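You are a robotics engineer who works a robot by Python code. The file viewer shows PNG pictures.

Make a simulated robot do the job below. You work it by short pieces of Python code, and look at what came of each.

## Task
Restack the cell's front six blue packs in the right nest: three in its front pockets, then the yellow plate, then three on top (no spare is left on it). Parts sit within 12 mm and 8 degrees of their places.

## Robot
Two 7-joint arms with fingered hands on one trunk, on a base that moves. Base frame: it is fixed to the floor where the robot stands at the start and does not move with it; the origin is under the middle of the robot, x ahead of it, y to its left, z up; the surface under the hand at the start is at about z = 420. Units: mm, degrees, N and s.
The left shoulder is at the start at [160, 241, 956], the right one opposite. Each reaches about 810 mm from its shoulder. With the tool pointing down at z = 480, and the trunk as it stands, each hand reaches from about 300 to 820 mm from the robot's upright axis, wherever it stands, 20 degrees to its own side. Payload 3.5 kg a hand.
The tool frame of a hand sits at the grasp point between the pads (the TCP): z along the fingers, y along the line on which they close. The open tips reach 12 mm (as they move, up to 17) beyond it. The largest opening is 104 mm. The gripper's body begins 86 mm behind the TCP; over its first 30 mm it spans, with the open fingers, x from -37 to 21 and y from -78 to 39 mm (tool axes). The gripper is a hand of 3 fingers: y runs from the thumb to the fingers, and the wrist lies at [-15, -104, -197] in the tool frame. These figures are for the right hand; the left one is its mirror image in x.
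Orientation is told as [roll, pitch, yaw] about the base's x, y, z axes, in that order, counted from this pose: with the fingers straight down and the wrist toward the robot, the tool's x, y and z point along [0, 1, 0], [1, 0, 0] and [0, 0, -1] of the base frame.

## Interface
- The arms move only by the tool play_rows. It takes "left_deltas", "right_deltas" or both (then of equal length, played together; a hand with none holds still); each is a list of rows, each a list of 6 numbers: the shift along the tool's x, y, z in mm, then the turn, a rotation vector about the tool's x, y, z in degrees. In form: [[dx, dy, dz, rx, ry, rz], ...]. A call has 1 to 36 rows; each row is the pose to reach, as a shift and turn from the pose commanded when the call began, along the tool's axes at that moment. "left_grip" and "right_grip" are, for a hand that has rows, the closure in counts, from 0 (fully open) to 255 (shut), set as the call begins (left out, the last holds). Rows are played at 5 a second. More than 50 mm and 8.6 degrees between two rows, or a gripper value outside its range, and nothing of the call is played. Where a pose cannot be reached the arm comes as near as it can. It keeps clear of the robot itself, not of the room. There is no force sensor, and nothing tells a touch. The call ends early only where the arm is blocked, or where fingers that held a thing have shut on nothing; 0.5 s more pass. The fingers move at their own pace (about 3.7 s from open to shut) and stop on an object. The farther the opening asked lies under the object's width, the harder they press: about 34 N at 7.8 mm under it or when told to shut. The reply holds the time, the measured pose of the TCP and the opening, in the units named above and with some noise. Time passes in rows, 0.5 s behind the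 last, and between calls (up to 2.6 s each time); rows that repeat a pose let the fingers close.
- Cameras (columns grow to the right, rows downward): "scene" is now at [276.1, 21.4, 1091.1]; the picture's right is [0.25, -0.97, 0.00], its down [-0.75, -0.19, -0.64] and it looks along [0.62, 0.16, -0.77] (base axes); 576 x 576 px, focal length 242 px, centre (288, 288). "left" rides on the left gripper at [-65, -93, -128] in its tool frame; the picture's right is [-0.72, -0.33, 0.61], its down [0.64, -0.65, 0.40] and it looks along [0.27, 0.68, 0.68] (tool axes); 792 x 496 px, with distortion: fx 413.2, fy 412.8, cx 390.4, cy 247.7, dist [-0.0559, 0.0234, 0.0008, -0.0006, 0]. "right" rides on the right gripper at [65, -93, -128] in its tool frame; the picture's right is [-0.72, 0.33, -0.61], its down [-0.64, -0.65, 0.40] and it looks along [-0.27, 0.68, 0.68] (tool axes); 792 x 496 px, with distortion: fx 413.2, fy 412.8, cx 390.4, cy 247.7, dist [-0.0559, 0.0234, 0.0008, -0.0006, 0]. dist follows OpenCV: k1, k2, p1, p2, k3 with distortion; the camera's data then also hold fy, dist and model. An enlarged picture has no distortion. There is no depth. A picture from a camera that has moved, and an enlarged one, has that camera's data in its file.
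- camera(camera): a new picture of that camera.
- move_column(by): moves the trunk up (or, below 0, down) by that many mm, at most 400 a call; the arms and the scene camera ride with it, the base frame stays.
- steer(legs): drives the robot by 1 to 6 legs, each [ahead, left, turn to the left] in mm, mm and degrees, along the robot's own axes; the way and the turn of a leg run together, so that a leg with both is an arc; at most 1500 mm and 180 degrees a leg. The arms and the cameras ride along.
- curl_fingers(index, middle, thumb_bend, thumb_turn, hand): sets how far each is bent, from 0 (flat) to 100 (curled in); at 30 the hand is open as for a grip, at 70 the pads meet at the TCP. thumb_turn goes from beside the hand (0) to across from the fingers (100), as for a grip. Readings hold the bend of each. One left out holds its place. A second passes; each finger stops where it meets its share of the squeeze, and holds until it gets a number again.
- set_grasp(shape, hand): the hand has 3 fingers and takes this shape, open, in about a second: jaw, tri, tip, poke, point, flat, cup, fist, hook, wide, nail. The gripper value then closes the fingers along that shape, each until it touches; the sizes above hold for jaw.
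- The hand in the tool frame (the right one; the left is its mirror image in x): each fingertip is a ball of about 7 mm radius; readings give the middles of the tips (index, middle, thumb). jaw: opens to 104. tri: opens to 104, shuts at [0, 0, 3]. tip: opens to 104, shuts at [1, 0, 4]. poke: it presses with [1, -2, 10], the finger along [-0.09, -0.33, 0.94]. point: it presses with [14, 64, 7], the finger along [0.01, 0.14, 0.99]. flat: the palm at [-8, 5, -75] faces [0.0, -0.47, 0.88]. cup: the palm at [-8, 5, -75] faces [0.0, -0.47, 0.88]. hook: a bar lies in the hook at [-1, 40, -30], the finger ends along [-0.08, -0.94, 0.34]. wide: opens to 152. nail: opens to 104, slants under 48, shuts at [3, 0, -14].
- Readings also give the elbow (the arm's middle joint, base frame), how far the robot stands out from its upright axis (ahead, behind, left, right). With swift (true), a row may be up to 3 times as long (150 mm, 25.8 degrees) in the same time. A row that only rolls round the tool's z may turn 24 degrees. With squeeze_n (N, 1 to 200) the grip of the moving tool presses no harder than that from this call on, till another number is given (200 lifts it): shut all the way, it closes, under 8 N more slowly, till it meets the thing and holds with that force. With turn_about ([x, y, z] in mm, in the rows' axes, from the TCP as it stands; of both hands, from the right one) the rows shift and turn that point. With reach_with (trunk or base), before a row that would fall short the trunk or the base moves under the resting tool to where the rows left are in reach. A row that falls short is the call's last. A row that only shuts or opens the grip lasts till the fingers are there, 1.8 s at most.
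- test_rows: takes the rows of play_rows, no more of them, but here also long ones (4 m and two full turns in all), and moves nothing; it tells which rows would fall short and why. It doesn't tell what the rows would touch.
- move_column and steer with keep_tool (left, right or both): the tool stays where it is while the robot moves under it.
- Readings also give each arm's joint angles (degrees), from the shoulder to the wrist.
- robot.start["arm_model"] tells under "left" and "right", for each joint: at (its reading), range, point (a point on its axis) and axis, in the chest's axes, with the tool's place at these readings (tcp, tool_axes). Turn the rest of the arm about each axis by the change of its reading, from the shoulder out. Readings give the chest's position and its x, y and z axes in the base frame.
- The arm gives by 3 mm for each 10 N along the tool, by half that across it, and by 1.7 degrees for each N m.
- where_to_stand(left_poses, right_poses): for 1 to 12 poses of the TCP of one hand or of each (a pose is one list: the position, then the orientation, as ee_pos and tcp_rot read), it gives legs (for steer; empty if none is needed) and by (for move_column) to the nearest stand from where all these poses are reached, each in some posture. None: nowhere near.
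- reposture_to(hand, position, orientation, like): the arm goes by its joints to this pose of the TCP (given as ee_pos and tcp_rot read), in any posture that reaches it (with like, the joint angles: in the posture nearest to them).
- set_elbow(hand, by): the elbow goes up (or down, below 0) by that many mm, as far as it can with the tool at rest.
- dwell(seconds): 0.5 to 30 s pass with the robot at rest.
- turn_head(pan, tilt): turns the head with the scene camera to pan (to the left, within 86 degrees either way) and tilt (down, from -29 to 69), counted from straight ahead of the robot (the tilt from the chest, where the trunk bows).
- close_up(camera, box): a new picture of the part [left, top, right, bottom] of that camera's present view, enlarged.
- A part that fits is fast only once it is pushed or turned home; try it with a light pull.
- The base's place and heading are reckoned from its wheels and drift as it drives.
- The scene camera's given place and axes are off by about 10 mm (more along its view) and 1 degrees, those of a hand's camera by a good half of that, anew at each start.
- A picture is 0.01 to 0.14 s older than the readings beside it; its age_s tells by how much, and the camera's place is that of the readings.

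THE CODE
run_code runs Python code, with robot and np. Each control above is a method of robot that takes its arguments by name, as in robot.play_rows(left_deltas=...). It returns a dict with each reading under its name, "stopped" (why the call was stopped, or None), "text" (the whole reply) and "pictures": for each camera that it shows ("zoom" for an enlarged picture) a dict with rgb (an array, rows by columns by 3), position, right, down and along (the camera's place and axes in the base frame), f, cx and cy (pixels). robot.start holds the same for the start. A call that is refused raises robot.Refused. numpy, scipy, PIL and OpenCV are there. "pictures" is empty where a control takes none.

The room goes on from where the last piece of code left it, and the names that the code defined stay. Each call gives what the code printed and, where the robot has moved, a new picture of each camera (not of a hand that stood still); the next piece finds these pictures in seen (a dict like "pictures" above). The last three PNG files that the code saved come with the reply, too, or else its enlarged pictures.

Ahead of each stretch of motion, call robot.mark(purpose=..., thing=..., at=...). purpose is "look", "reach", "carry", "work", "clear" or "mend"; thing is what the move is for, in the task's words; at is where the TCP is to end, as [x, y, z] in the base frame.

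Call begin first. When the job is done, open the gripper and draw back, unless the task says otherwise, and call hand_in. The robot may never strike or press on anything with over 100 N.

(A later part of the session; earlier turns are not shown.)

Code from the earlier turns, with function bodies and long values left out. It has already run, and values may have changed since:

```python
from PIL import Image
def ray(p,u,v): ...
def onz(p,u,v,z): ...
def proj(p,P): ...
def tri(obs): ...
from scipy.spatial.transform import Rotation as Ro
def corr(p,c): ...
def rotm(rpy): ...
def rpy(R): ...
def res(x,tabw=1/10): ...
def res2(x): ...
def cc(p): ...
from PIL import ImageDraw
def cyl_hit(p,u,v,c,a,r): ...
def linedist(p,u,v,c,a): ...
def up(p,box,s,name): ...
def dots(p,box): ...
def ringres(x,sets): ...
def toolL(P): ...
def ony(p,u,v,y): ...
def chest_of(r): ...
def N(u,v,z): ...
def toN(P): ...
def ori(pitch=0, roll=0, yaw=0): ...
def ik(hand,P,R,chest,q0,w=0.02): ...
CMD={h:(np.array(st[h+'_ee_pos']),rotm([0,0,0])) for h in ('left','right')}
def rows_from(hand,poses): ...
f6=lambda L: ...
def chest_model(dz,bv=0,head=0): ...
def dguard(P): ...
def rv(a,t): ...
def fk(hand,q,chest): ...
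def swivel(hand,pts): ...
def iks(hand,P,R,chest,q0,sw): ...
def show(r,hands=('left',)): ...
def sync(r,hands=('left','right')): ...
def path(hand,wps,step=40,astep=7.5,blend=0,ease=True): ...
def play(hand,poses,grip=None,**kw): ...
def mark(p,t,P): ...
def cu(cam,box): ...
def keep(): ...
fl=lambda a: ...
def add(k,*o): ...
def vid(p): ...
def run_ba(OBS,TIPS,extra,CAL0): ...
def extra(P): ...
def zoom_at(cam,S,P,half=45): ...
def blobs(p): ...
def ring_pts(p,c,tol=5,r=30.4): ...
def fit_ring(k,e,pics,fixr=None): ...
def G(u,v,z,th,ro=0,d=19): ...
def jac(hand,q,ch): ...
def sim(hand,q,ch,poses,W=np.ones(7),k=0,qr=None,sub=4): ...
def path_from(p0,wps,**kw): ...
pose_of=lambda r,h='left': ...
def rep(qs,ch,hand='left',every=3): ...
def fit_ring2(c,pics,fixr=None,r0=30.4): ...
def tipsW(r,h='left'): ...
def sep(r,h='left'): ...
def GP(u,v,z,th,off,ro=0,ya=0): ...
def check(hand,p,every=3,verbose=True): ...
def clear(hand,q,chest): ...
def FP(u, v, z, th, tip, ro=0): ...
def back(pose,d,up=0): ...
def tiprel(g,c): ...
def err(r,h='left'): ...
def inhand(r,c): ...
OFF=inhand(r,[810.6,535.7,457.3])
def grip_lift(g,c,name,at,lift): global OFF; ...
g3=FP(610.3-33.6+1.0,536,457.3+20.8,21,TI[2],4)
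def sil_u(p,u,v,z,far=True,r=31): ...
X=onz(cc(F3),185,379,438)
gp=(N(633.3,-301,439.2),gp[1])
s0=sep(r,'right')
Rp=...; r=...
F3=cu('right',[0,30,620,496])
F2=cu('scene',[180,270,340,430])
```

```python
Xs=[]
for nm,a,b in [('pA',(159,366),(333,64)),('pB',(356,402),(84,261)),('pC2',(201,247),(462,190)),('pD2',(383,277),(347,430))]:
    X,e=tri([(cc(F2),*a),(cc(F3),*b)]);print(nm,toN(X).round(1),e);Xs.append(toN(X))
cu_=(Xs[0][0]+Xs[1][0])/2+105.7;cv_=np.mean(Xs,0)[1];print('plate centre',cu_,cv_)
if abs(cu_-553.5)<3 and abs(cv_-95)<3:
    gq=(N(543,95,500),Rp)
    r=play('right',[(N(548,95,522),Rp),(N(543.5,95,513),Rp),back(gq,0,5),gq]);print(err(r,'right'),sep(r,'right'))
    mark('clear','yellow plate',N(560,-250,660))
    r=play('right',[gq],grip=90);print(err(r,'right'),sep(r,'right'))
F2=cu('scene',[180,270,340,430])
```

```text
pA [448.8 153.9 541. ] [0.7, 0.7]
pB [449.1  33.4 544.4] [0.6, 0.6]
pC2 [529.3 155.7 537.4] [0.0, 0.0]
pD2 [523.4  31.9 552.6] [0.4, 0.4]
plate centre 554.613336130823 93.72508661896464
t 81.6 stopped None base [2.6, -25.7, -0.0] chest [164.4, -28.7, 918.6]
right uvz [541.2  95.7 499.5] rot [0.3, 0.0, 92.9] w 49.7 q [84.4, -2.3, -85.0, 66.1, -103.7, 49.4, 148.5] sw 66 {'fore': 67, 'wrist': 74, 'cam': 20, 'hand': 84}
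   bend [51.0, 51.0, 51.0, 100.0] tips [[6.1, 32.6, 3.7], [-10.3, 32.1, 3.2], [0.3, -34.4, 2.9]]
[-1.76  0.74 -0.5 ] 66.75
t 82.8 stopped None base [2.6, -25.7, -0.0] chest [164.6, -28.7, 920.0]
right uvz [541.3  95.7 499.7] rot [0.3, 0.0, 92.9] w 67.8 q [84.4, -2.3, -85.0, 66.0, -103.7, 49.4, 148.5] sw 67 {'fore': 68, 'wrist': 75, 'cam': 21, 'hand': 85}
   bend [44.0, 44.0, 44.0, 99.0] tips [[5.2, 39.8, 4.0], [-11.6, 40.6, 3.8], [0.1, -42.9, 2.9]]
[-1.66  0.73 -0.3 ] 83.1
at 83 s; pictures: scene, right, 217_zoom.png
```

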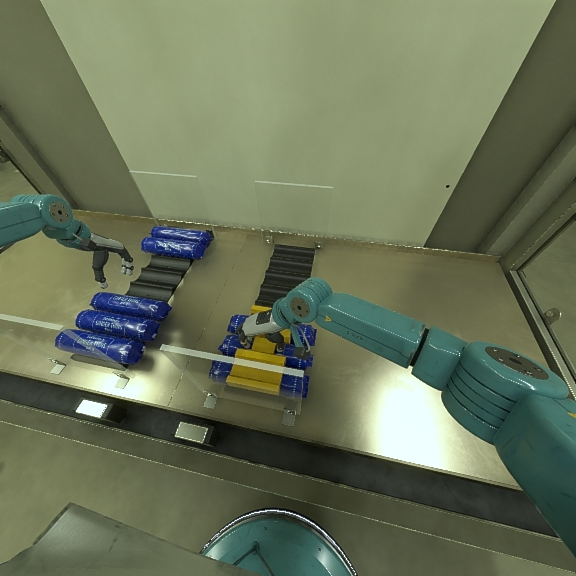

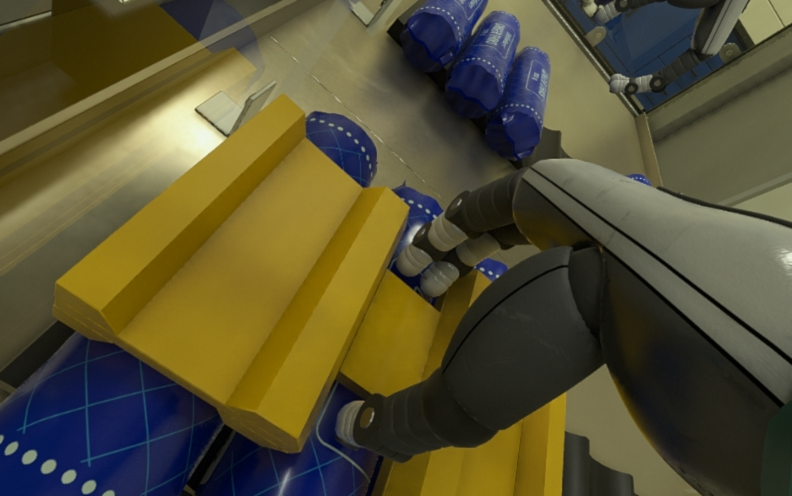

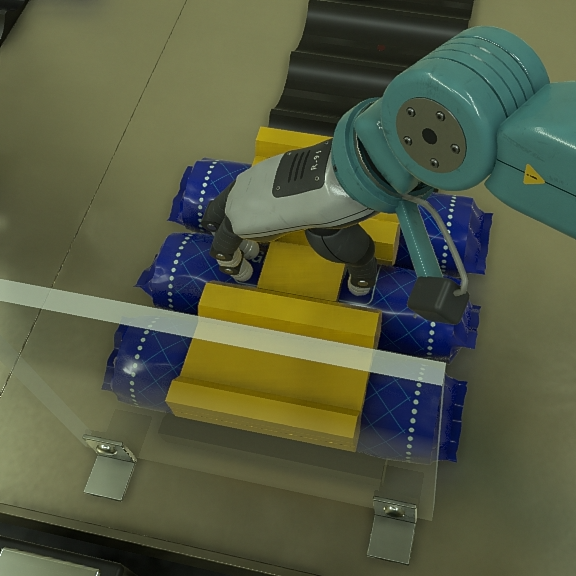

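```python
F3=cu('right',[0,30,620,496])
for nm,a,b in [('pA',(166,401),None)]: pass
print([toN(onz(cc(F2),u,v,505.5)).round(1) for u,v in [(166,401),(355,438),(206,283),(381,311),(260,127)]])
p=path('right',[back(gq,0,50),(N(555,30,600),Rp),(N(570,-220,640),Rp)],blend=.7)
mark('clear','yellow plate',p[-1][0])
if check('right',p): r=play('right',p)
p=path('left',[back(g3,10,20)],step=30)
if check('left',p+[g3],every=1):
    mark('reach','third blue pack',g3[0])
    r=play('left',p);print([toN(t) for t in tipsW(r)],err(r))
F1=cu('scene',[200,285,330,415]);E1=cu('left',[400,60,792,456]);E2=cu('scene',[70,250,186,366])
for c in (N(610.3,442,457.3),N(543.3,441,457.3)): print(fit_ring2(c,[E1],1,30.8),fit_ring2(c,[E2],1,30.8))
```

```text
[array([438.6, 154.1, 505.5]), array([439.5,  33.5, 505.5]), array([518.6, 155.2, 505.5]), array([521.3,  34.3, 505.5]), array([649.6, 156.1, 505.5])]
   0 [543.  95. 519.] [  86.   -1.  -85.   69. -104.   51.  151.] sw 67 [74, 79, 22, 86]
   3 [555.  26. 597.] [ 93.  12. -80.  86. -99.  59. 155.] sw 71 [146, 137, 65, 98]
   6 [562. -87. 619.] [ 93.  31. -75.  97. -91.  62. 146.] sw 74 [228, 210, 162, 132]
   9 [ 569. -201.  637.] [ 92.  46. -70.  98. -80.  68. 132.] sw 76 [323, 306, 273, 219]
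   10 [ 570. -220.  640.] [ 92.  48. -69.  98. -78.  69. 129.] sw 77 [339, 323, 292, 236]
every row is in reach min clearance 22
t 87.7 stopped None base [2.6, -25.7, -0.0] chest [165.4, -28.7, 919.6]
right uvz [ 569.1 -219.1  642. ] rot [0.1, 0.0, 92.8] w 68.2 q [91.5, 48.1, -68.1, 98.2, -78.4, 69.5, 129.5] sw 76 {'fore': 339, 'wrist': 323, 'cam': 291, 'hand': 235}
   bend [44.0, 44.0, 44.0, 99.0] tips [[5.2, 39.8, 4.0], [-11.6, 40.6, 3.8], [0.1, -42.9, 2.9]]
   0 [630. 533. 555.] [ 107.   65. -105.   53.  102.  -52.  -13.] sw 110 [112, 158, 135, 155]
   1 [626. 533. 531.] [ 103.   64. -105.   51.  103.  -49.  -14.] sw 113 [95, 142, 127, 147]
   2 [623. 533. 507.] [  99.   62. -105.   48.  106.  -46.  -16.] sw 115 [79, 129, 123, 142]
   3 [621. 533. 496.] [  97.   61. -104.   47.  107.  -44.  -17.] sw 116 [70, 124, 121, 141]
   4 [617. 534. 466.] [  92.   58. -103.   40.  111.  -42.  -22.] sw 118 [50, 114, 118, 137]
every row is in reach min clearance 50
t 88.8 stopped None base [2.6, -25.7, -0.0] chest [165.5, -28.7, 919.6]
left uvz [620.2 531.7 495.4] rot [3.9, 21.2, 2.9] w 64.7 q [96.3, 61.1, -102.0, 46.3, 106.0, -45.3, -17.4] sw 115 {'fore': 70, 'wrist': 125, 'cam': 122, 'hand': 141}
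   bend [45.0, 45.0, 45.0, 99.0] tips [[-7.3, 38.7, 3.9], [11.9, 38.1, 4.2], [-0.6, -39.7, 2.6]]
[array([654.69, 524.69, 477.31]), array([654.49, 543.86, 478.47]), array([582.23, 531.28, 507.3 ])] [-0.65 -1.63 -0.14]
(array([612. , 442.8, 453.7]), 30.8, [8], 0.21) (array([610.4, 442.9, 457. ]), 30.8, [7], 0.19)
(array([544.2, 440.8, 453.2]), 30.8, [10], 0.23) (array([542.7, 440.3, 457.4]), 30.8, [5], 0.02)
at 89 s; pictures: scene, right, left, 224_zoom.png, 225_zoom.png, 226_zoom.png
```

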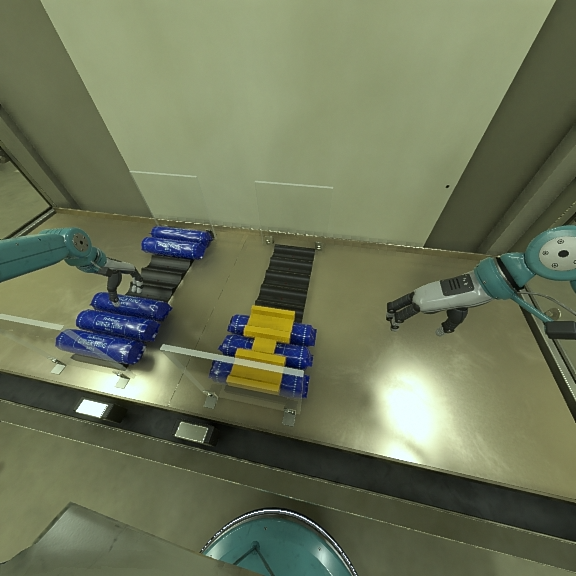

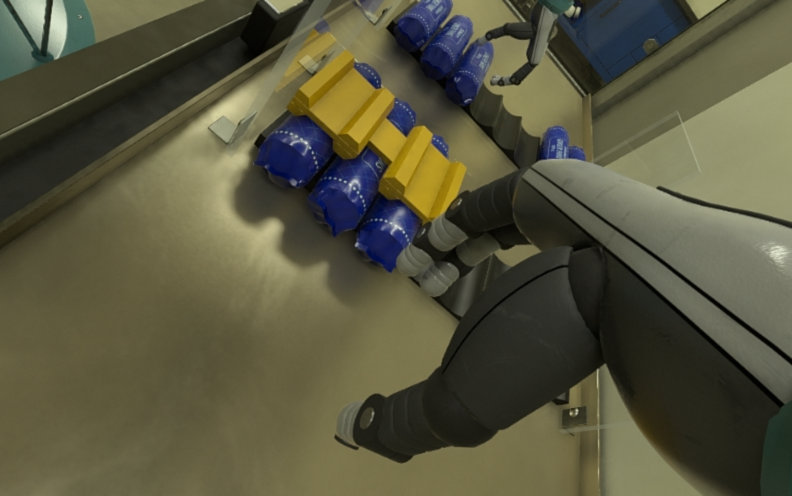

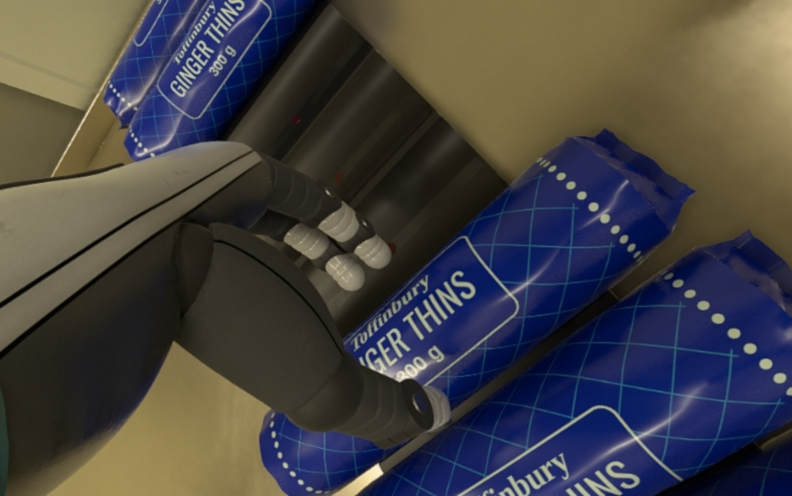

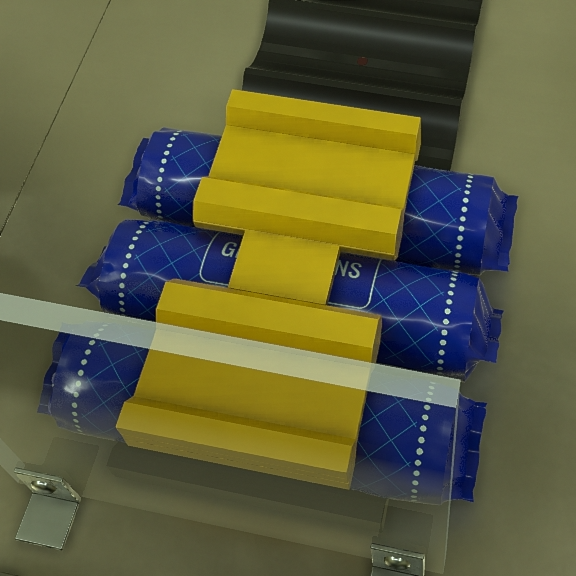

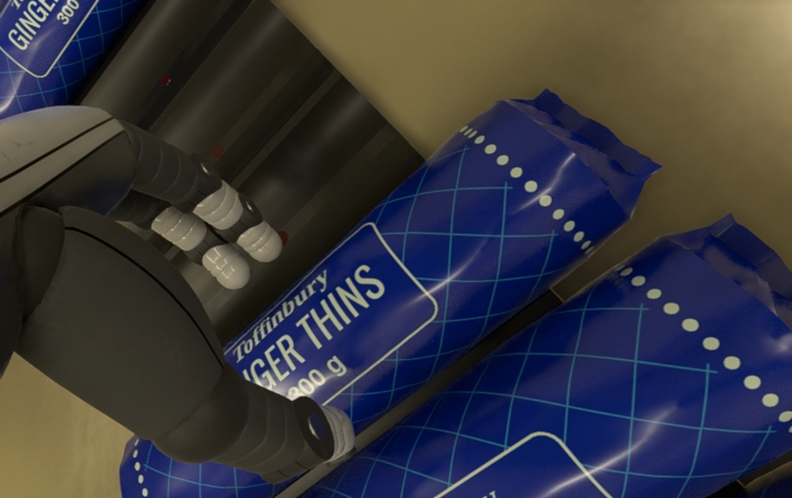

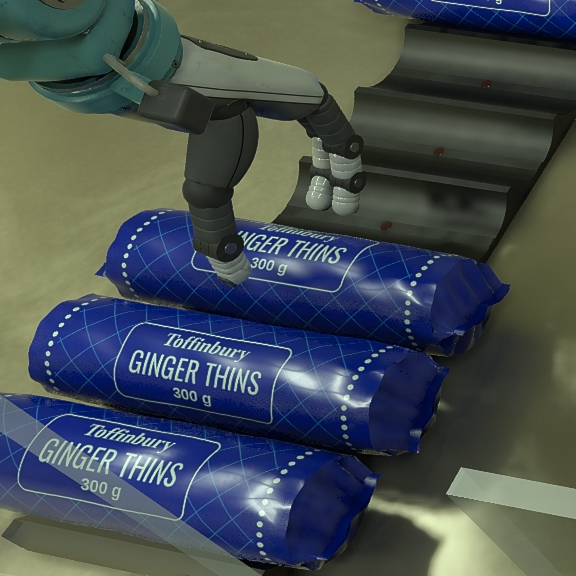

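```python
g3=(g3[0]+N(-1.2,1.2,0.3),g3[1])
r=play('left',[back(g3,4,17),back(g3,0,11),back(g3,0,4),g3]);print([toN(t) for t in tipsW(r)],err(r))
RO=4
if np.linalg.norm(err(r))<3 and grip_lift(g3,[610.3,536.3,457.3],'third blue pack',N(484,92,537),[back(g3,0,d) for d in (5,16,34,55)]):
    p=path('left',[GP(608,520,560,21,OFF,RO),GP(580,360,595,24,OFF,RO),GP(520,115,590,28,OFF,RO),GP(495,95,572,28,OFF,RO),GP(483,95,553,28,OFF,RO)],step=38,blend=1)
    if check('left',p+[GP(477,95,528,28,OFF,RO)]): r=play('left',p);print(err(r),sep(r))
    E2=cu('scene',[180,290,340,450]);F5=cu('right',[220,0,500,280])
    print(fit_ring2(N(483,1.5,552),[E2,F5],1,30.8),fit_ring2(N(483,188.5,552),[E2],1,30.8))
```

```text
t 90.1 stopped None base [2.6, -25.7, -0.0] chest [165.4, -28.8, 919.6]
left uvz [615.2 533.2 466.5] rot [3.7, 21.0, 3.0] w 64.7 q [90.9, 58.1, -99.6, 40.7, 109.2, -42.9, -21.6] sw 117 {'fore': 49, 'wrist': 113, 'cam': 117, 'hand': 136}
   bend [45.0, 45.0, 45.0, 99.0] tips [[-7.3, 38.7, 3.9], [11.9, 38.1, 4.2], [-0.6, -39.7, 2.6]]
[array([649.74, 526.19, 448.56]), array([649.48, 545.37, 449.65]), array([577.16, 532.66, 478.27])] [-0.91 -2.08 -0.02]
t 91.6 stopped None base [2.6, -25.7, -0.0] chest [165.4, -28.8, 919.6]
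left uvz [615.1 533.1 466.7] rot [3.7, 21.1, 3.0] w 51.0 q [91.0, 58.1, -99.7, 40.8, 109.1, -43.0, -21.6] sw 117 {'fore': 49, 'wrist': 114, 'cam': 117, 'hand': 136}
   bend [51.0, 51.0, 51.0, 100.0] tips [[-5.9, 31.9, 4.4], [10.3, 31.9, 3.4], [-0.5, -38.1, 2.7]]
[array([643.11, 527.51, 450.76]), array([643.82, 543.61, 452.67]), array([578.53, 532.68, 477.87])] [-1.01 -2.17  0.18] 70.0
OFF [ 2.5  -1.07 10.68]
t 92.8 stopped None base [2.5, -25.7, -0.0] chest [165.2, -29.0, 918.6]
left uvz [615.2 534.2 521.3] rot [3.9, 21.2, 2.9] w 49.4 q [102.0, 65.7, -105.0, 53.6, 103.0, -47.0, -13.5] sw 114 {'fore': 85, 'wrist': 128, 'cam': 116, 'hand': 135}
   bend [51.0, 51.0, 52.0, 100.0] tips [[-5.1, 31.8, 4.3], [10.3, 31.9, 3.4], [0.0, -36.2, 2.4]]
70.0 68.05000000000001
at 93 s; pictures: scene, left
```

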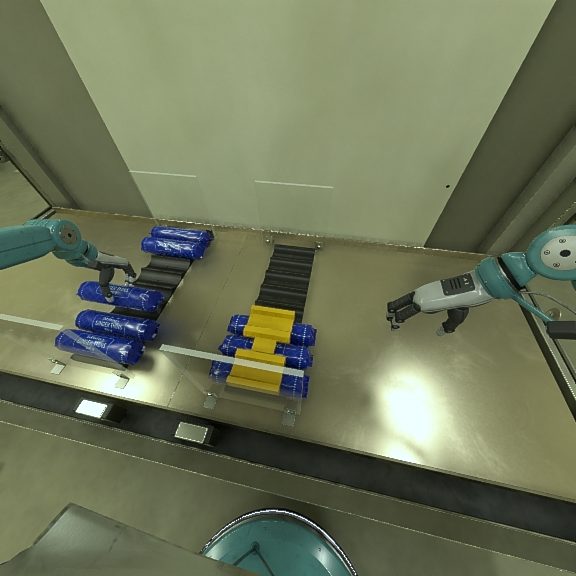

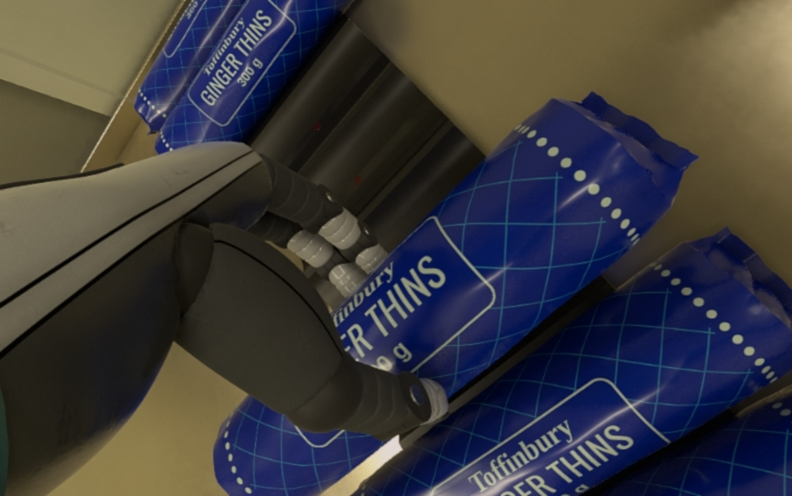

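```python
p=path('left',[GP(608,520,560,21,OFF,RO),GP(580,360,595,24,OFF,RO),GP(520,115,590,28,OFF,RO),GP(495,95,572,28,OFF,RO),GP(483,95,553,28,OFF,RO)],step=38,blend=1)
if check('left',p+[GP(477,95,528,28,OFF,RO)]):
    r=play('left',p);print(err(r),sep(r))
    E2=cu('scene',[180,290,340,450]);F5=cu('right',[220,0,500,280])
    print(fit_ring2(N(483,1.5,552),[E2,F5],1,30.8),fit_ring2(N(483,188.5,552),[E2],1,30.8))
```

```text
0 [615. 528. 539.] [ 105.   68. -106.   58.  100.  -49.  -10.] sw 112 [96, 138, 117, 137]
   3 [599. 439. 586.] [ 116.   74. -107.   86.   83.  -58.   16.] sw 104 [127, 151, 128, 137]
   6 [579. 329. 603.] [ 118.   70. -107.  104.   75.  -67.   39.] sw 101 [140, 174, 118, 143]
   9 [552. 219. 601.] [ 117.   59. -107.  114.   72.  -72.   61.] sw 100 [140, 133, 96, 104]
   12 [520. 115. 593.] [ 115.   43. -106.  117.   70.  -77.   79.] sw 99 [123, 112, 71, 75]
   15 [483.  92. 537.] [ 108.   38. -110.  119.   61.  -75.   89.] sw 98 [62, 45, 8, 27]
every row is in reach min clearance 8
t 96.1 stopped None base [2.6, -25.7, -0.0] chest [165.1, -29.1, 919.0]
left uvz [488.8  89.6 562.6] rot [3.7, 27.7, 3.0] w 49.3 q [110.4, 38.7, -108.2, 120.5, 64.0, -76.6, 88.4] sw 98 {'fore': 85, 'wrist': 70, 'cam': 27, 'hand': 34}
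   bend [51.0, 51.0, 52.0, 100.0] tips [[-5.1, 31.8, 4.3], [10.3, 31.9, 3.4], [0.0, -36.2, 2.4]]
[-0.11 -2.18  0.85] 68.05000000000001
(array([480.9,   0.9, 554.1]), 30.8, [7, 5], 0.45) (array([479.5, 188.9, 552. ]), 30.8, [3], 0.07)
at 96 s; pictures: scene, left, 234_zoom.png, 235_zoom.png
```

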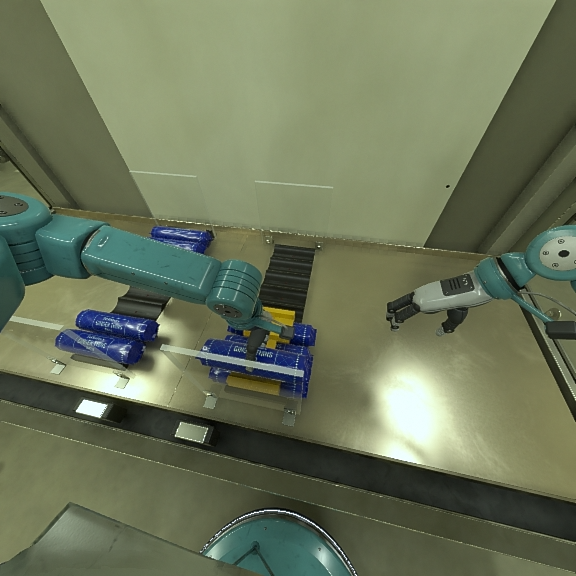

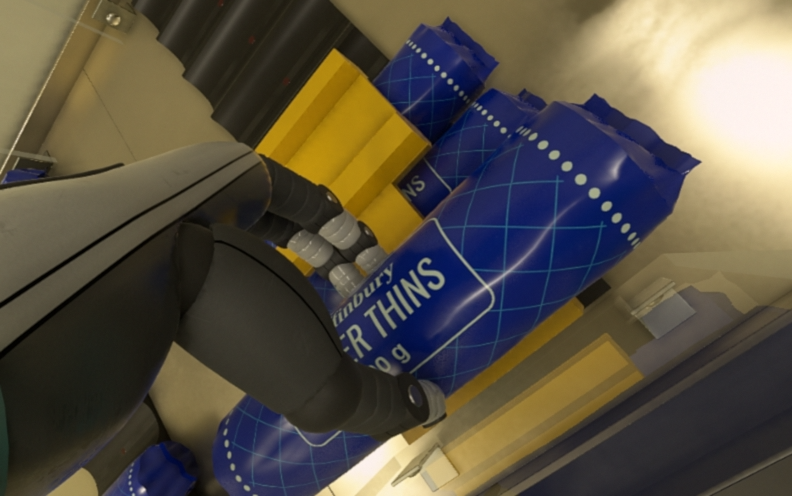

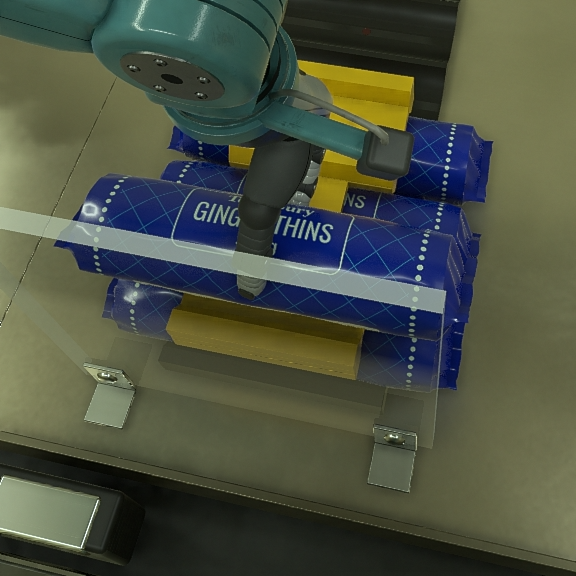

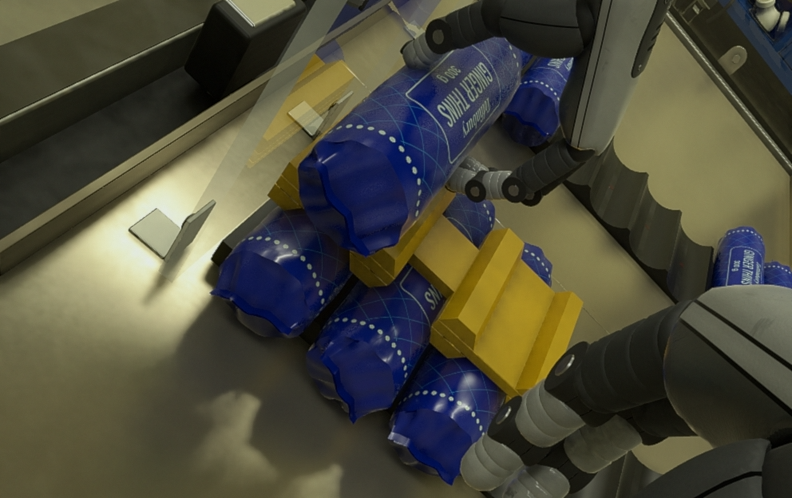

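```python
r=play('left',[GP(u,95,z,28,OFF,RO) for u,z in ((481,547),(479.4,538),(479.3,531),(479.3,527.3))]);print([toN(t) for t in tipsW(r)],err(r))
if np.linalg.norm(err(r))<4.5:
    mark('clear','third blue pack',back(CMD['left'],45)[0])
    r=play('left',[CMD['left']],grip=98);print([toN(t) for t in tipsW(r)],err(r))
F5=cu('right',[220,0,500,280])
ch=chest_of(r)
def ch_up(ch,dz): return ch[0]+[-20*dz/44,0,dz],Ro.from_euler('y',-3.8*dz/44,degrees=True).as_matrix()@ch[1]
for dz in (0,45,70):
    c2=ch_up(ch,dz)
    for nm,g in (('p2',GP(543,535,457.3,22,[2,-2,11],0)),('p2r',GP(543,535,457.3,22,[2,-2,11],4)),('p1',GP(476.3,537,457.3,28,[2,-2,15],0)),('p1r',GP(476.3,537,457.3,28,[2,-2,15],4)),('p1-',GP(476.3,537,457.3,28,[2,-2,15],-5)),('t3',GP(611,95,528,24,[2,-2,11],0))):
        for sw in (100,120):
            q,e=iks('left',*g,c2,np.array([80,60,-90,70,80,-50,0.]),sw);print(dz,nm,sw,q.round(),round(e,1),list(clear('left',q,c2).values()))
```

```text
t 97.2 stopped None base [2.6, -25.7, -0.0] chest [165.0, -29.1, 919.1]
left uvz [484.5  92.  537.5] rot [3.8, 27.8, 3.1] w 49.3 q [107.1, 37.9, -109.5, 118.8, 60.2, -74.9, 89.1] sw 98 {'fore': 62, 'wrist': 46, 'cam': 9, 'hand': 29}
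   bend [51.0, 51.0, 52.0, 100.0] tips [[-5.1, 31.8, 4.3], [10.3, 31.9, 3.4], [0.0, -36.2, 2.4]]
[array([510.46,  87.29, 518.57]), array([511.39, 102.6 , 520.23]), array([451.34,  92.05, 552.26])] [-0.69  0.24  1.45]
t 98.5 stopped None base [2.6, -25.7, -0.0] chest [164.8, -29.1, 919.1]
left uvz [485.5  91.7 536.3] rot [3.8, 27.8, 3.1] w 63.8 q [107.0, 37.9, -109.5, 118.7, 60.1, -74.8, 89.1] sw 98 {'fore': 61, 'wrist': 45, 'cam': 9, 'hand': 28}
   bend [47.0, 46.0, 45.0, 100.0] tips [[-6.6, 37.3, 3.5], [11.1, 39.0, 3.9], [-0.7, -42.4, 2.6]]
[array([516.64,  85.41, 515.43]), array([518.45, 103.11, 515.32]), array([446.72,  91.  , 553.74])] [ 0.29 -0.11  0.25]
0 p2 100 [ 60.  70. -55.  61.  88. -49. -13.] 0.0 [7, 53, 54, 71]
0 p2 120 [  89.   72. -101.   61.  107.  -39.  -15.] 0.0 [20, 52, 54, 71]
0 p2r 100 [ 58.  71. -54.  65.  81. -49.  -8.] 0.0 [7, 57, 52, 72]
0 p2r 120 [  91.   73. -103.   65.   98.  -37.   -8.] 0.0 [21, 57, 52, 72]
0 p1 100 [ 35.  74. -31.  72.  83. -55.  -9.] 0.0 [-8, 15, 8, 25]
0 p1 120 [ 81.  80. -92.  72.  99. -43.  -9.] 0.0 [0, 15, 8, 25]
0 p1r 100 [ 33.  75. -30.  75.  77. -55.  -5.] 0.0 [-8, 19, 5, 25]
0 p1r 120 [ 83.  81. -95.  75.  91. -42.  -3.] 0.0 [1, 21, 5, 25]
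0 p1- 100 [ 38.  74. -33.  66.  90. -56. -14.] 0.0 [-10, 11, 11, 24]
0 p1- 120 [ 77.  79. -89.  66. 108. -45. -16.] 0.0 [-2, 10, 11, 24]
0 t3 100 [ 108.   33. -106.   91.   68.  -65.   69.] 0.0 [127, 139, 129, 146]
0 t3 120 [ 122.   27. -127.   91.   79.  -50.   74.] 0.0 [143, 140, 129, 146]
45 p2 100 [ 63.  59. -64.  42.  94. -46. -23.] 0.0 [13, 49, 54, 71]
45 p2 120 [ 77.  60. -94.  42. 115. -39. -26.] 0.0 [23, 48, 54, 71]
45 p2r 100 [ 62.  61. -63.  48.  86. -44. -17.] 0.0 [13, 52, 52, 72]
45 p2r 120 [ 78.  62. -96.  48. 105. -36. -18.] 0.0 [24, 52, 52, 72]
45 p1 100 [ 47.  66. -49.  57.  85. -51. -15.] 0.0 [-5, 12, 8, 25]
45 p1 120 [ 70.  70. -88.  57. 103. -41. -16.] 0.0 [2, 12, 8, 25]
45 p1r 100 [ 45.  67. -48.  62.  78. -50. -10.] 0.0 [-5, 17, 5, 25]
45 p1r 120 [ 71.  71. -89.  62.  95. -40.  -9.] 0.0 [2, 17, 5, 25]
45 p1- 100 [ 50.  65. -50.  51.  93. -53. -21.] 0.0 [-6, 8, 11, 24]
45 p1- 120 [ 69.  68. -86.  51. 113. -44. -24.] 0.0 [-1, 7, 11, 24]
45 t3 100 [  99.   28. -106.   80.   67.  -60.   64.] 0.0 [127, 138, 129, 146]
45 t3 120 [ 111.   23. -127.   80.   80.  -47.   69.] 0.0 [142, 139, 129, 146]
70 p2 100 [ 66.  48. -69.  21. 104. -46. -38.] 0.0 [19, 45, 54, 71]
70 p2 120 [ 71.  48. -93.  21. 126. -43. -40.] 0.0 [23, 44, 54, 71]
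70 p2r 100 [ 63.  52. -68.  33.  93. -43. -26.] 0.0 [17, 48, 52, 72]
70 p2r 120 [ 72.  53. -94.  33. 114. -37. -29.] 0.0 [25, 48, 52, 72]
70 p1 100 [ 51.  61. -56.  47.  88. -49. -21.] 0.0 [-3, 10, 8, 25]
70 p1 120 [ 66.  63. -87.  47. 108. -41. -22.] 0.0 [2, 9, 8, 25]
70 p1r 100 [ 49.  62. -55.  52.  81. -48. -15.] 0.0 [-3, 14, 5, 25]
70 p1r 120 [ 67.  64. -89.  52.  99. -39. -15.] 0.0 [3, 14, 5, 25]
70 p1- 100 [ 54.  58. -57.  38.  97. -52. -28.] 0.0 [-4, 5, 11, 24]
70 p1- 120 [ 66.  60. -86.  38. 118. -45. -31.] 0.0 [0, 5, 11, 24]
70 t3 100 [  93.   25. -106.   72.   68.  -57.   61.] 0.0 [127, 137, 129, 146]
70 t3 120 [ 104.   20. -126.   72.   81.  -45.   65.] 0.0 [141, 138, 129, 146]
at 99 s; pictures: scene, left, 239_zoom.png
```

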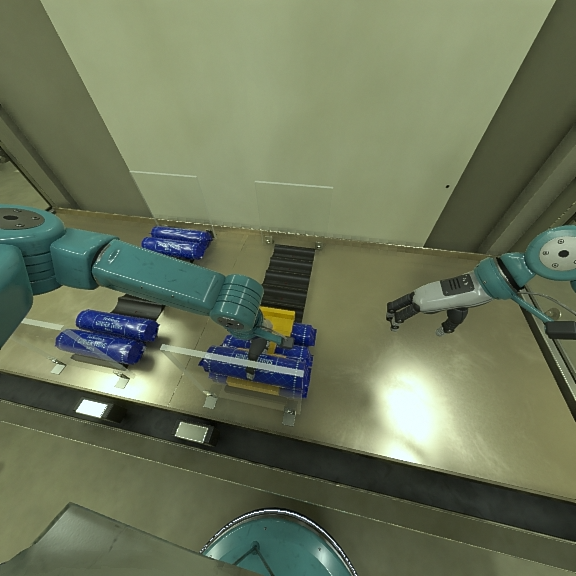

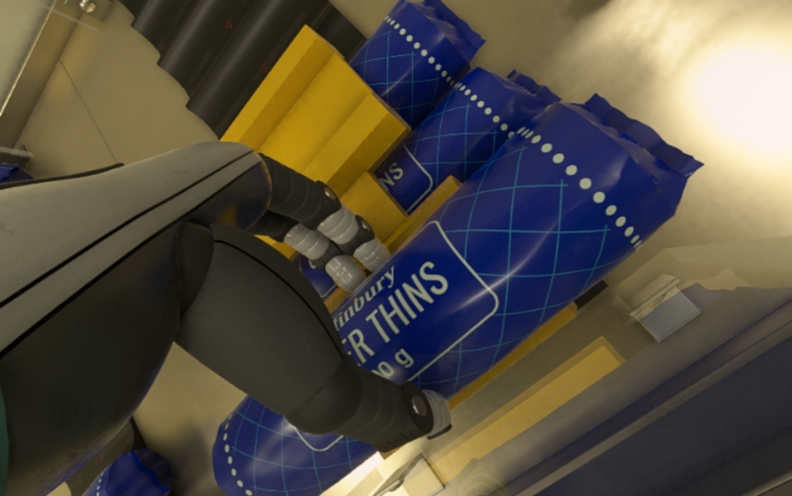

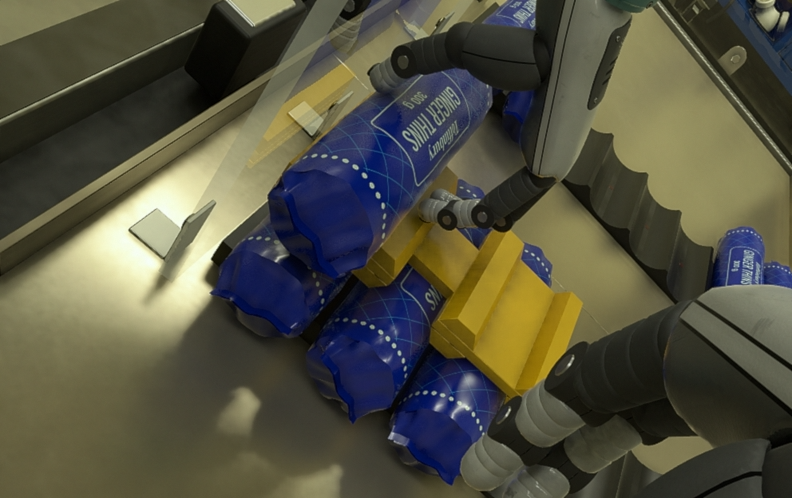

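```python
G1=cu('scene',[80,225,280,425])
P,R,pts,axs=fk('left',r['left_joint angles'],chest_of(r))
a=(pts[4]-pts[5]);L=np.linalg.norm(a);a/=L;b=axs[5];c=np.cross(a,b);print(L,a@axs[4],toN(b),toN(c))
im=Image.fromarray(G1['rgb']).resize((1152,1152),Image.LANCZOS);d=ImageDraw.Draw(im)
for t in (0,40,80,120,160):
    for rr,col in ((30,'yellow'),(36,'red')):
        uv=2*proj(cc(G1),[pts[5]+a*t+rr*(np.cos(w)*b+np.sin(w)*c) for w in np.linspace(0,6.283,40)])
        d.line([tuple(x) for x in uv],fill=col)
im.save('fore.png')
```

```text
189.2874879738156 0.9999927779419919 [-0.99  0.02 -0.16] [-0.16 -0.31  0.94]
at 99 s; pictures: fore.png
```

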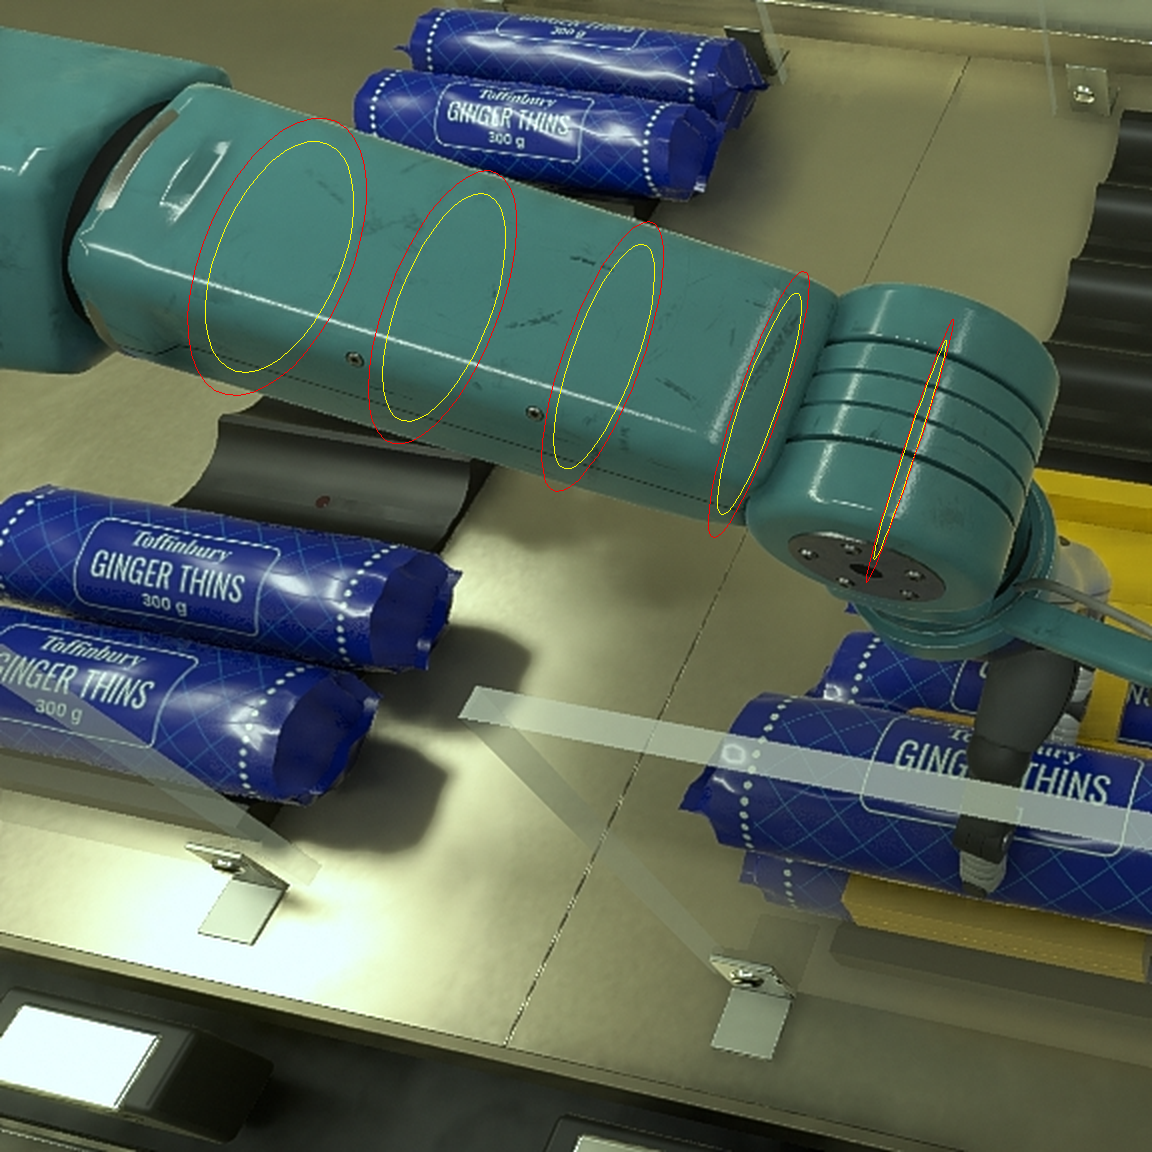

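```python
_clear=clear
def clear(hand,q,chest):
    o=_clear(hand,q,chest);pts=fk(hand,q,chest)[2]
    ts=np.linspace(0.2,1.4,20);o['fore']=round(float((dguard([pts[5]+t*(pts[4]-pts[5]) for t in ts])-np.where(ts<1,36,50)).min()));return o
TI=[[-6.6,38,3.7],[11.1,38.8,3.9],[-0.7,-41.3,2.6]]
g2=FP(543-33.3+0.8,535.8,457.3+21.5,22,TI[2],3);tiprel(g2,[543,535,457.3])
p=path('left',[back(CMD['left'],45),(N(550,150,600),ori(26,4)),(N(590,400,580),ori(23,3)),back(g2,55,25),back(g2,10,20)],blend=.9)
if check('left',p+[g2],every=2):
    mark('reach','second blue pack',g2[0])
    r=play('left',p);print([toN(t) for t in tipsW(r)],err(r))
    check('left',[g2])
    F1=cu('scene',[190,300,330,430]);E1=cu('left',[400,60,792,456]);E2=cu('scene',[50,260,186,396])
    for c in (N(543.3,441,457.3),N(476.3,443,457.3)): print(fit_ring2(c,[E1],1,30.8),fit_ring2(c,[E2],1,30.8))
```

```text
tip [40.5 -7.4 -9.5] dist 41.6 alpha -13.2
   tip [41.5 10.3 -9.1] dist 42.5 alpha -12.4
   tip [-32.5  -1.5  21.5] dist 39.0 alpha 33.5
   0 [494.  90. 553.] [ 109.   38. -108.  118.   63.  -76.   87.] sw 98 [85, 64, 25, 39]
   2 [533. 127. 591.] [ 115.   44. -106.  116.   69.  -76.   77.] sw 99 [131, 114, 76, 84]
   4 [557. 195. 596.] [ 116.   54. -107.  113.   70.  -72.   64.] sw 100 [142, 130, 96, 105]
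   6 [569. 269. 590.] [ 116.   64. -108.  109.   71.  -67.   51.] sw 101 [140, 137, 101, 121]
   8 [581. 343. 585.] [ 116.   71. -108.  101.   75.  -62.   37.] sw 103 [131, 154, 114, 132]
   10 [587. 417. 574.] [ 114.   75. -108.   91.   81.  -57.   21.] sw 105 [122, 134, 122, 123]
   12 [577. 489. 554.] [ 111.   77. -109.   79.   89.  -51.    5.] sw 109 [102, 118, 88, 107]
   14 [560. 533. 513.] [ 104.   76. -110.   69.   99.  -43.   -7.] sw 117 [65, 82, 64, 83]
   16 [550. 534. 466.] [  96.   72. -111.   63.  104.  -36.  -11.] sw 124 [29, 56, 54, 72]
every row is in reach min clearance 25
t 102.3 stopped None base [2.5, -25.7, -0.0] chest [166.2, -28.7, 919.3]
left uvz [552.1 532.8 494.4] rot [2.7, 22.1, 2.8] w 64.1 q [101.9, 75.0, -111.9, 67.8, 101.0, -39.6, -8.4] sw 120 {'fore': 50, 'wrist': 67, 'cam': 57, 'hand': 76}
   bend [45.0, 46.0, 45.0, 100.0] tips [[-5.9, 39.4, 3.1], [11.1, 39.0, 3.9], [-0.1, -40.6, 3.1]]
[array([587.29, 526.94, 476.45]), array([586.95, 543.96, 476.6 ]), array([513.28, 532.87, 506.8 ])] [-1.46 -0.75 -0.63]
   0 [550. 534. 466.] [  97.   72. -112.   64.  105.  -35.  -11.] sw 124 [30, 56, 54, 72]
every row is in reach min clearance 30
(array([542.8, 441.8, 459.8]), 30.8, [12], 0.24) (array([542.9, 440.6, 457.2]), 30.8, [5], 0.03)
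(array([504. , 458.9, 671.5]), 30.8, [10], 0.13) (array([475.6, 445.2, 458.2]), 30.8, [7], 0.11)
at 102 s; pictures: scene, left, 245_zoom.png, 246_zoom.png, 247_zoom.png
```

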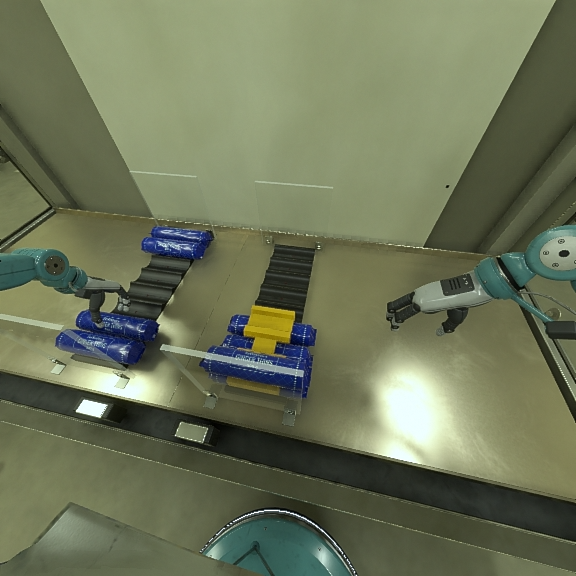

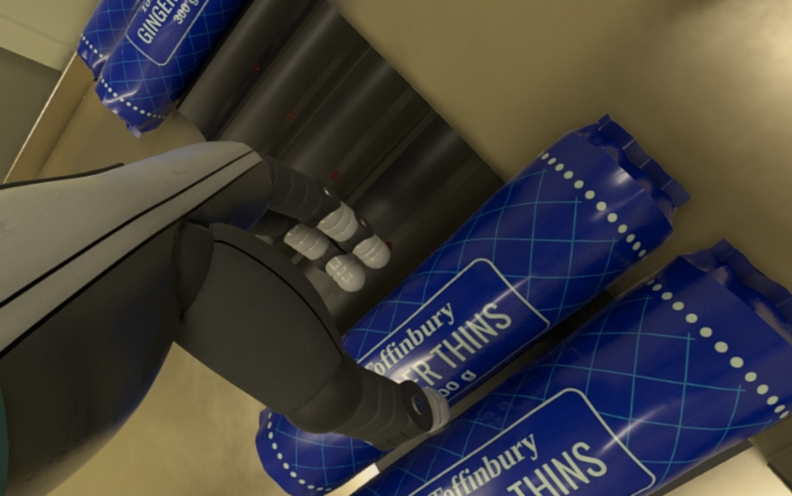

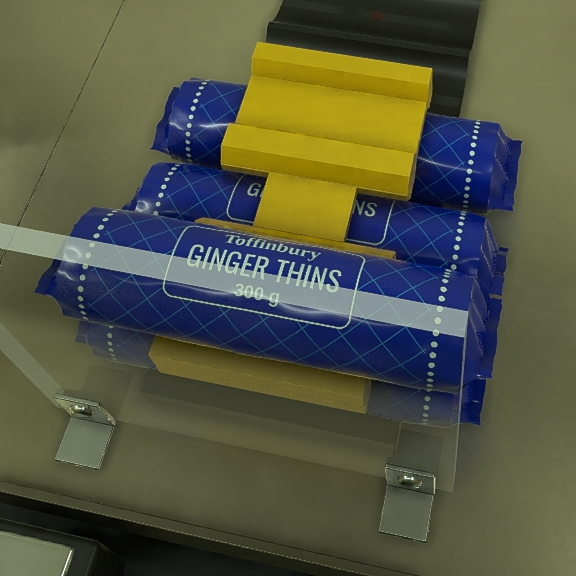

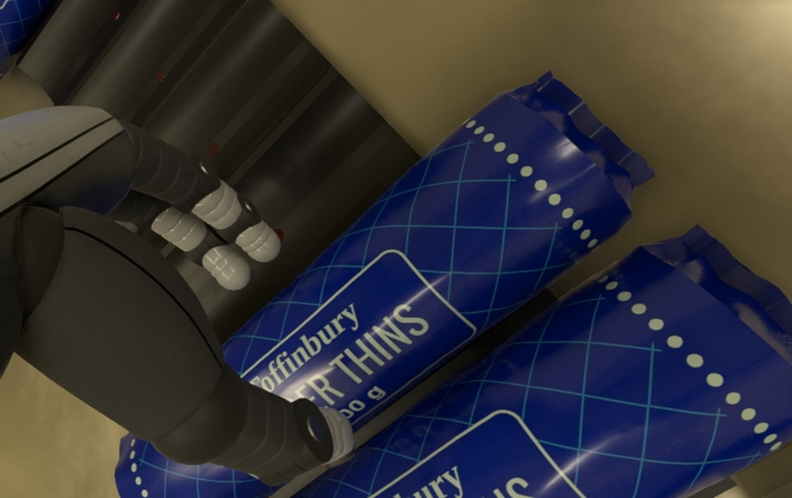

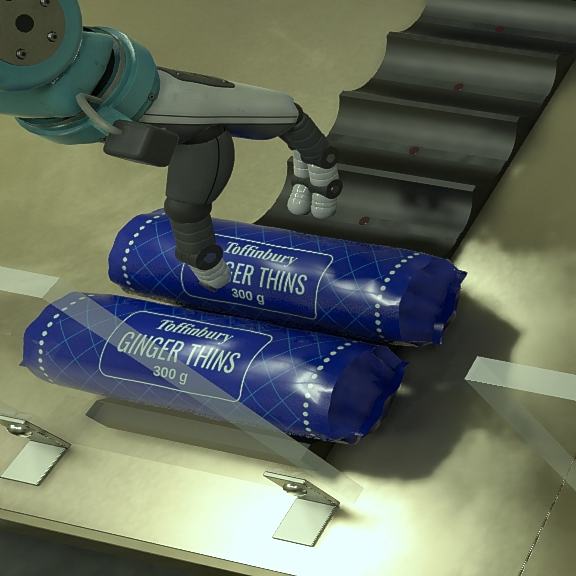

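```python
def grip_lift(g,c,name,at,lift):
    global OFF
    r=play('left',[g],grip=255,squeeze_n=25);print([toN(t) for t in tipsW(r)],err(r),sep(r))
    OFF=inhand(r,c);s0=sep(r);w0=r['left_width'];print('OFF',OFF)
    if not 65<s0<73: return False
    mark('carry',name,at)
    r=play('left',lift);print(s0,sep(r))
    return (not r['stopped']) and abs(sep(r)-s0)<2.6 and w0-r['left_width']<2.6
g2=(g2[0]+N(0.2,0,0.8),g2[1])
r=play('left',[back(g2,4,17),back(g2,0,11),back(g2,0,4),g2]);print([toN(t) for t in tipsW(r)],err(r))
RO=3
if np.linalg.norm(err(r))<3 and grip_lift(g2,[543,534.7,457.3],'second blue pack',N(551,92,537),[back(g2,d*.15,d*.85) for d in (5,16,34,55)]):
    p=path('left',[GP(565,510,560,22,OFF,RO),GP(580,350,595,23,OFF,RO),GP(575,115,595,24,OFF,RO),GP(560,95,577,24,OFF,RO),GP(549,95,555,24,OFF,RO)],step=38,blend=1)
    if check('left',p+[GP(545,95,528,24,OFF,RO)]): r=play('left',p);print(err(r),sep(r))
    E2=cu('scene',[180,280,340,440]);F5=cu('right',[220,0,500,280])
    print(fit_ring2(N(547,1.5,555),[E2,F5],1,30.8),fit_ring2(N(547,188.5,555),[E2],1,30.8),fit_ring2(N(477,1.5,526.5),[E2,F5],1,30.8))
```

```text
t 103.5 stopped None base [2.6, -25.7, -0.0] chest [166.2, -28.8, 919.3]
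left uvz [550.2 533.7 466.5] rot [2.7, 22.1, 2.8] w 64.5 q [96.6, 72.0, -111.3, 63.7, 104.6, -35.7, -11.1] sw 124 {'fore': 30, 'wrist': 56, 'cam': 54, 'hand': 73}
   bend [45.0, 46.0, 45.0, 100.0] tips [[-5.9, 39.4, 3.1], [11.1, 39.0, 3.9], [-0.1, -40.6, 3.1]]
[array([585.43, 527.94, 448.55]), array([585.09, 544.96, 448.7 ]), array([511.42, 533.86, 478.9 ])] [ 0.23 -0.28 -0.07]
t 105.0 stopped None base [2.6, -25.7, -0.0] chest [166.2, -28.9, 919.3]
left uvz [550.3 532.2 467.6] rot [2.7, 22.1, 2.8] w 50.0 q [96.7, 72.0, -111.3, 63.8, 104.5, -35.8, -11.1] sw 124 {'fore': 31, 'wrist': 57, 'cam': 55, 'hand': 74}
   bend [52.0, 52.0, 50.0, 100.0] tips [[-5.5, 30.6, 4.4], [11.8, 31.4, 4.2], [0.1, -38.1, 3.0]]
[array([576.92, 526.91, 451.78]), array([578.08, 544.18, 452.41]), array([513.91, 532.54, 479.16])] [ 0.35 -1.79  1.03] 69.1
OFF [ 1.81 -2.94 12.41]
t 106.3 stopped None base [2.6, -25.7, -0.0] chest [166.4, -28.6, 919.2]
left uvz [552.5 531.  520.8] rot [2.7, 21.9, 2.9] w 48.7 q [104.2, 78.3, -108.7, 72.2, 96.4, -44.1, -5.7] sw 115 {'fore': 67, 'wrist': 80, 'cam': 57, 'hand': 76}
   bend [52.0, 52.0, 51.0, 100.0] tips [[-5.5, 30.6, 4.4], [11.2, 31.2, 4.3], [0.1, -38.1, 3.0]]
69.1 69.0
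   0 [559. 525. 536.] [ 107.   79. -108.   74.   94.  -47.   -3.] sw 113 [81, 96, 65, 84]
   3 [579. 440. 585.] [ 114.   78. -106.   91.   82.  -58.   17.] sw 103 [125, 136, 109, 117]
   6 [587. 332. 604.] [ 117.   71. -105.  103.   75.  -65.   38.] sw 100 [146, 173, 124, 145]
   9 [585. 222. 605.] [ 116.   57. -105.  109.   71.  -70.   58.] sw 99 [149, 150, 120, 130]
   12 [578. 117. 599.] [ 114.   41. -104.  108.   69.  -75.   73.] sw 98 [154, 141, 111, 122]
   15 [553.  93. 538.] [ 107.   36. -107.  108.   61.  -71.   81.] sw 98 [97, 85, 64, 83]
every row is in reach min clearance 64
t 109.7 stopped None base [2.6, -25.7, -0.0] chest [166.4, -29.2, 917.5]
left uvz [557.6  90.7 564.4] rot [3.1, 24.0, 3.0] w 48.7 q [112.2, 36.6, -107.3, 109.2, 65.2, -72.4, 80.4] sw 100 {'fore': 119, 'wrist': 103, 'cam': 78, 'hand': 94}
   bend [52.0, 52.0, 52.0, 100.0] tips [[-5.5, 30.6, 4.4], [11.2, 31.2, 4.3], [0.1, -38.1, 3.0]]
[ 0.92 -1.83 -0.64] 69.0
(array([548.6,   3. , 552.7]), 30.8, [10, 5], 1.09) (array([547.3, 187.4, 554.9]), 30.8, [7], 0.09) (array([477.1,   2.7, 526.7]), 30.8, [7, 9], 0.42)
at 110 s; pictures: scene, left, 254_zoom.png, 255_zoom.png
```

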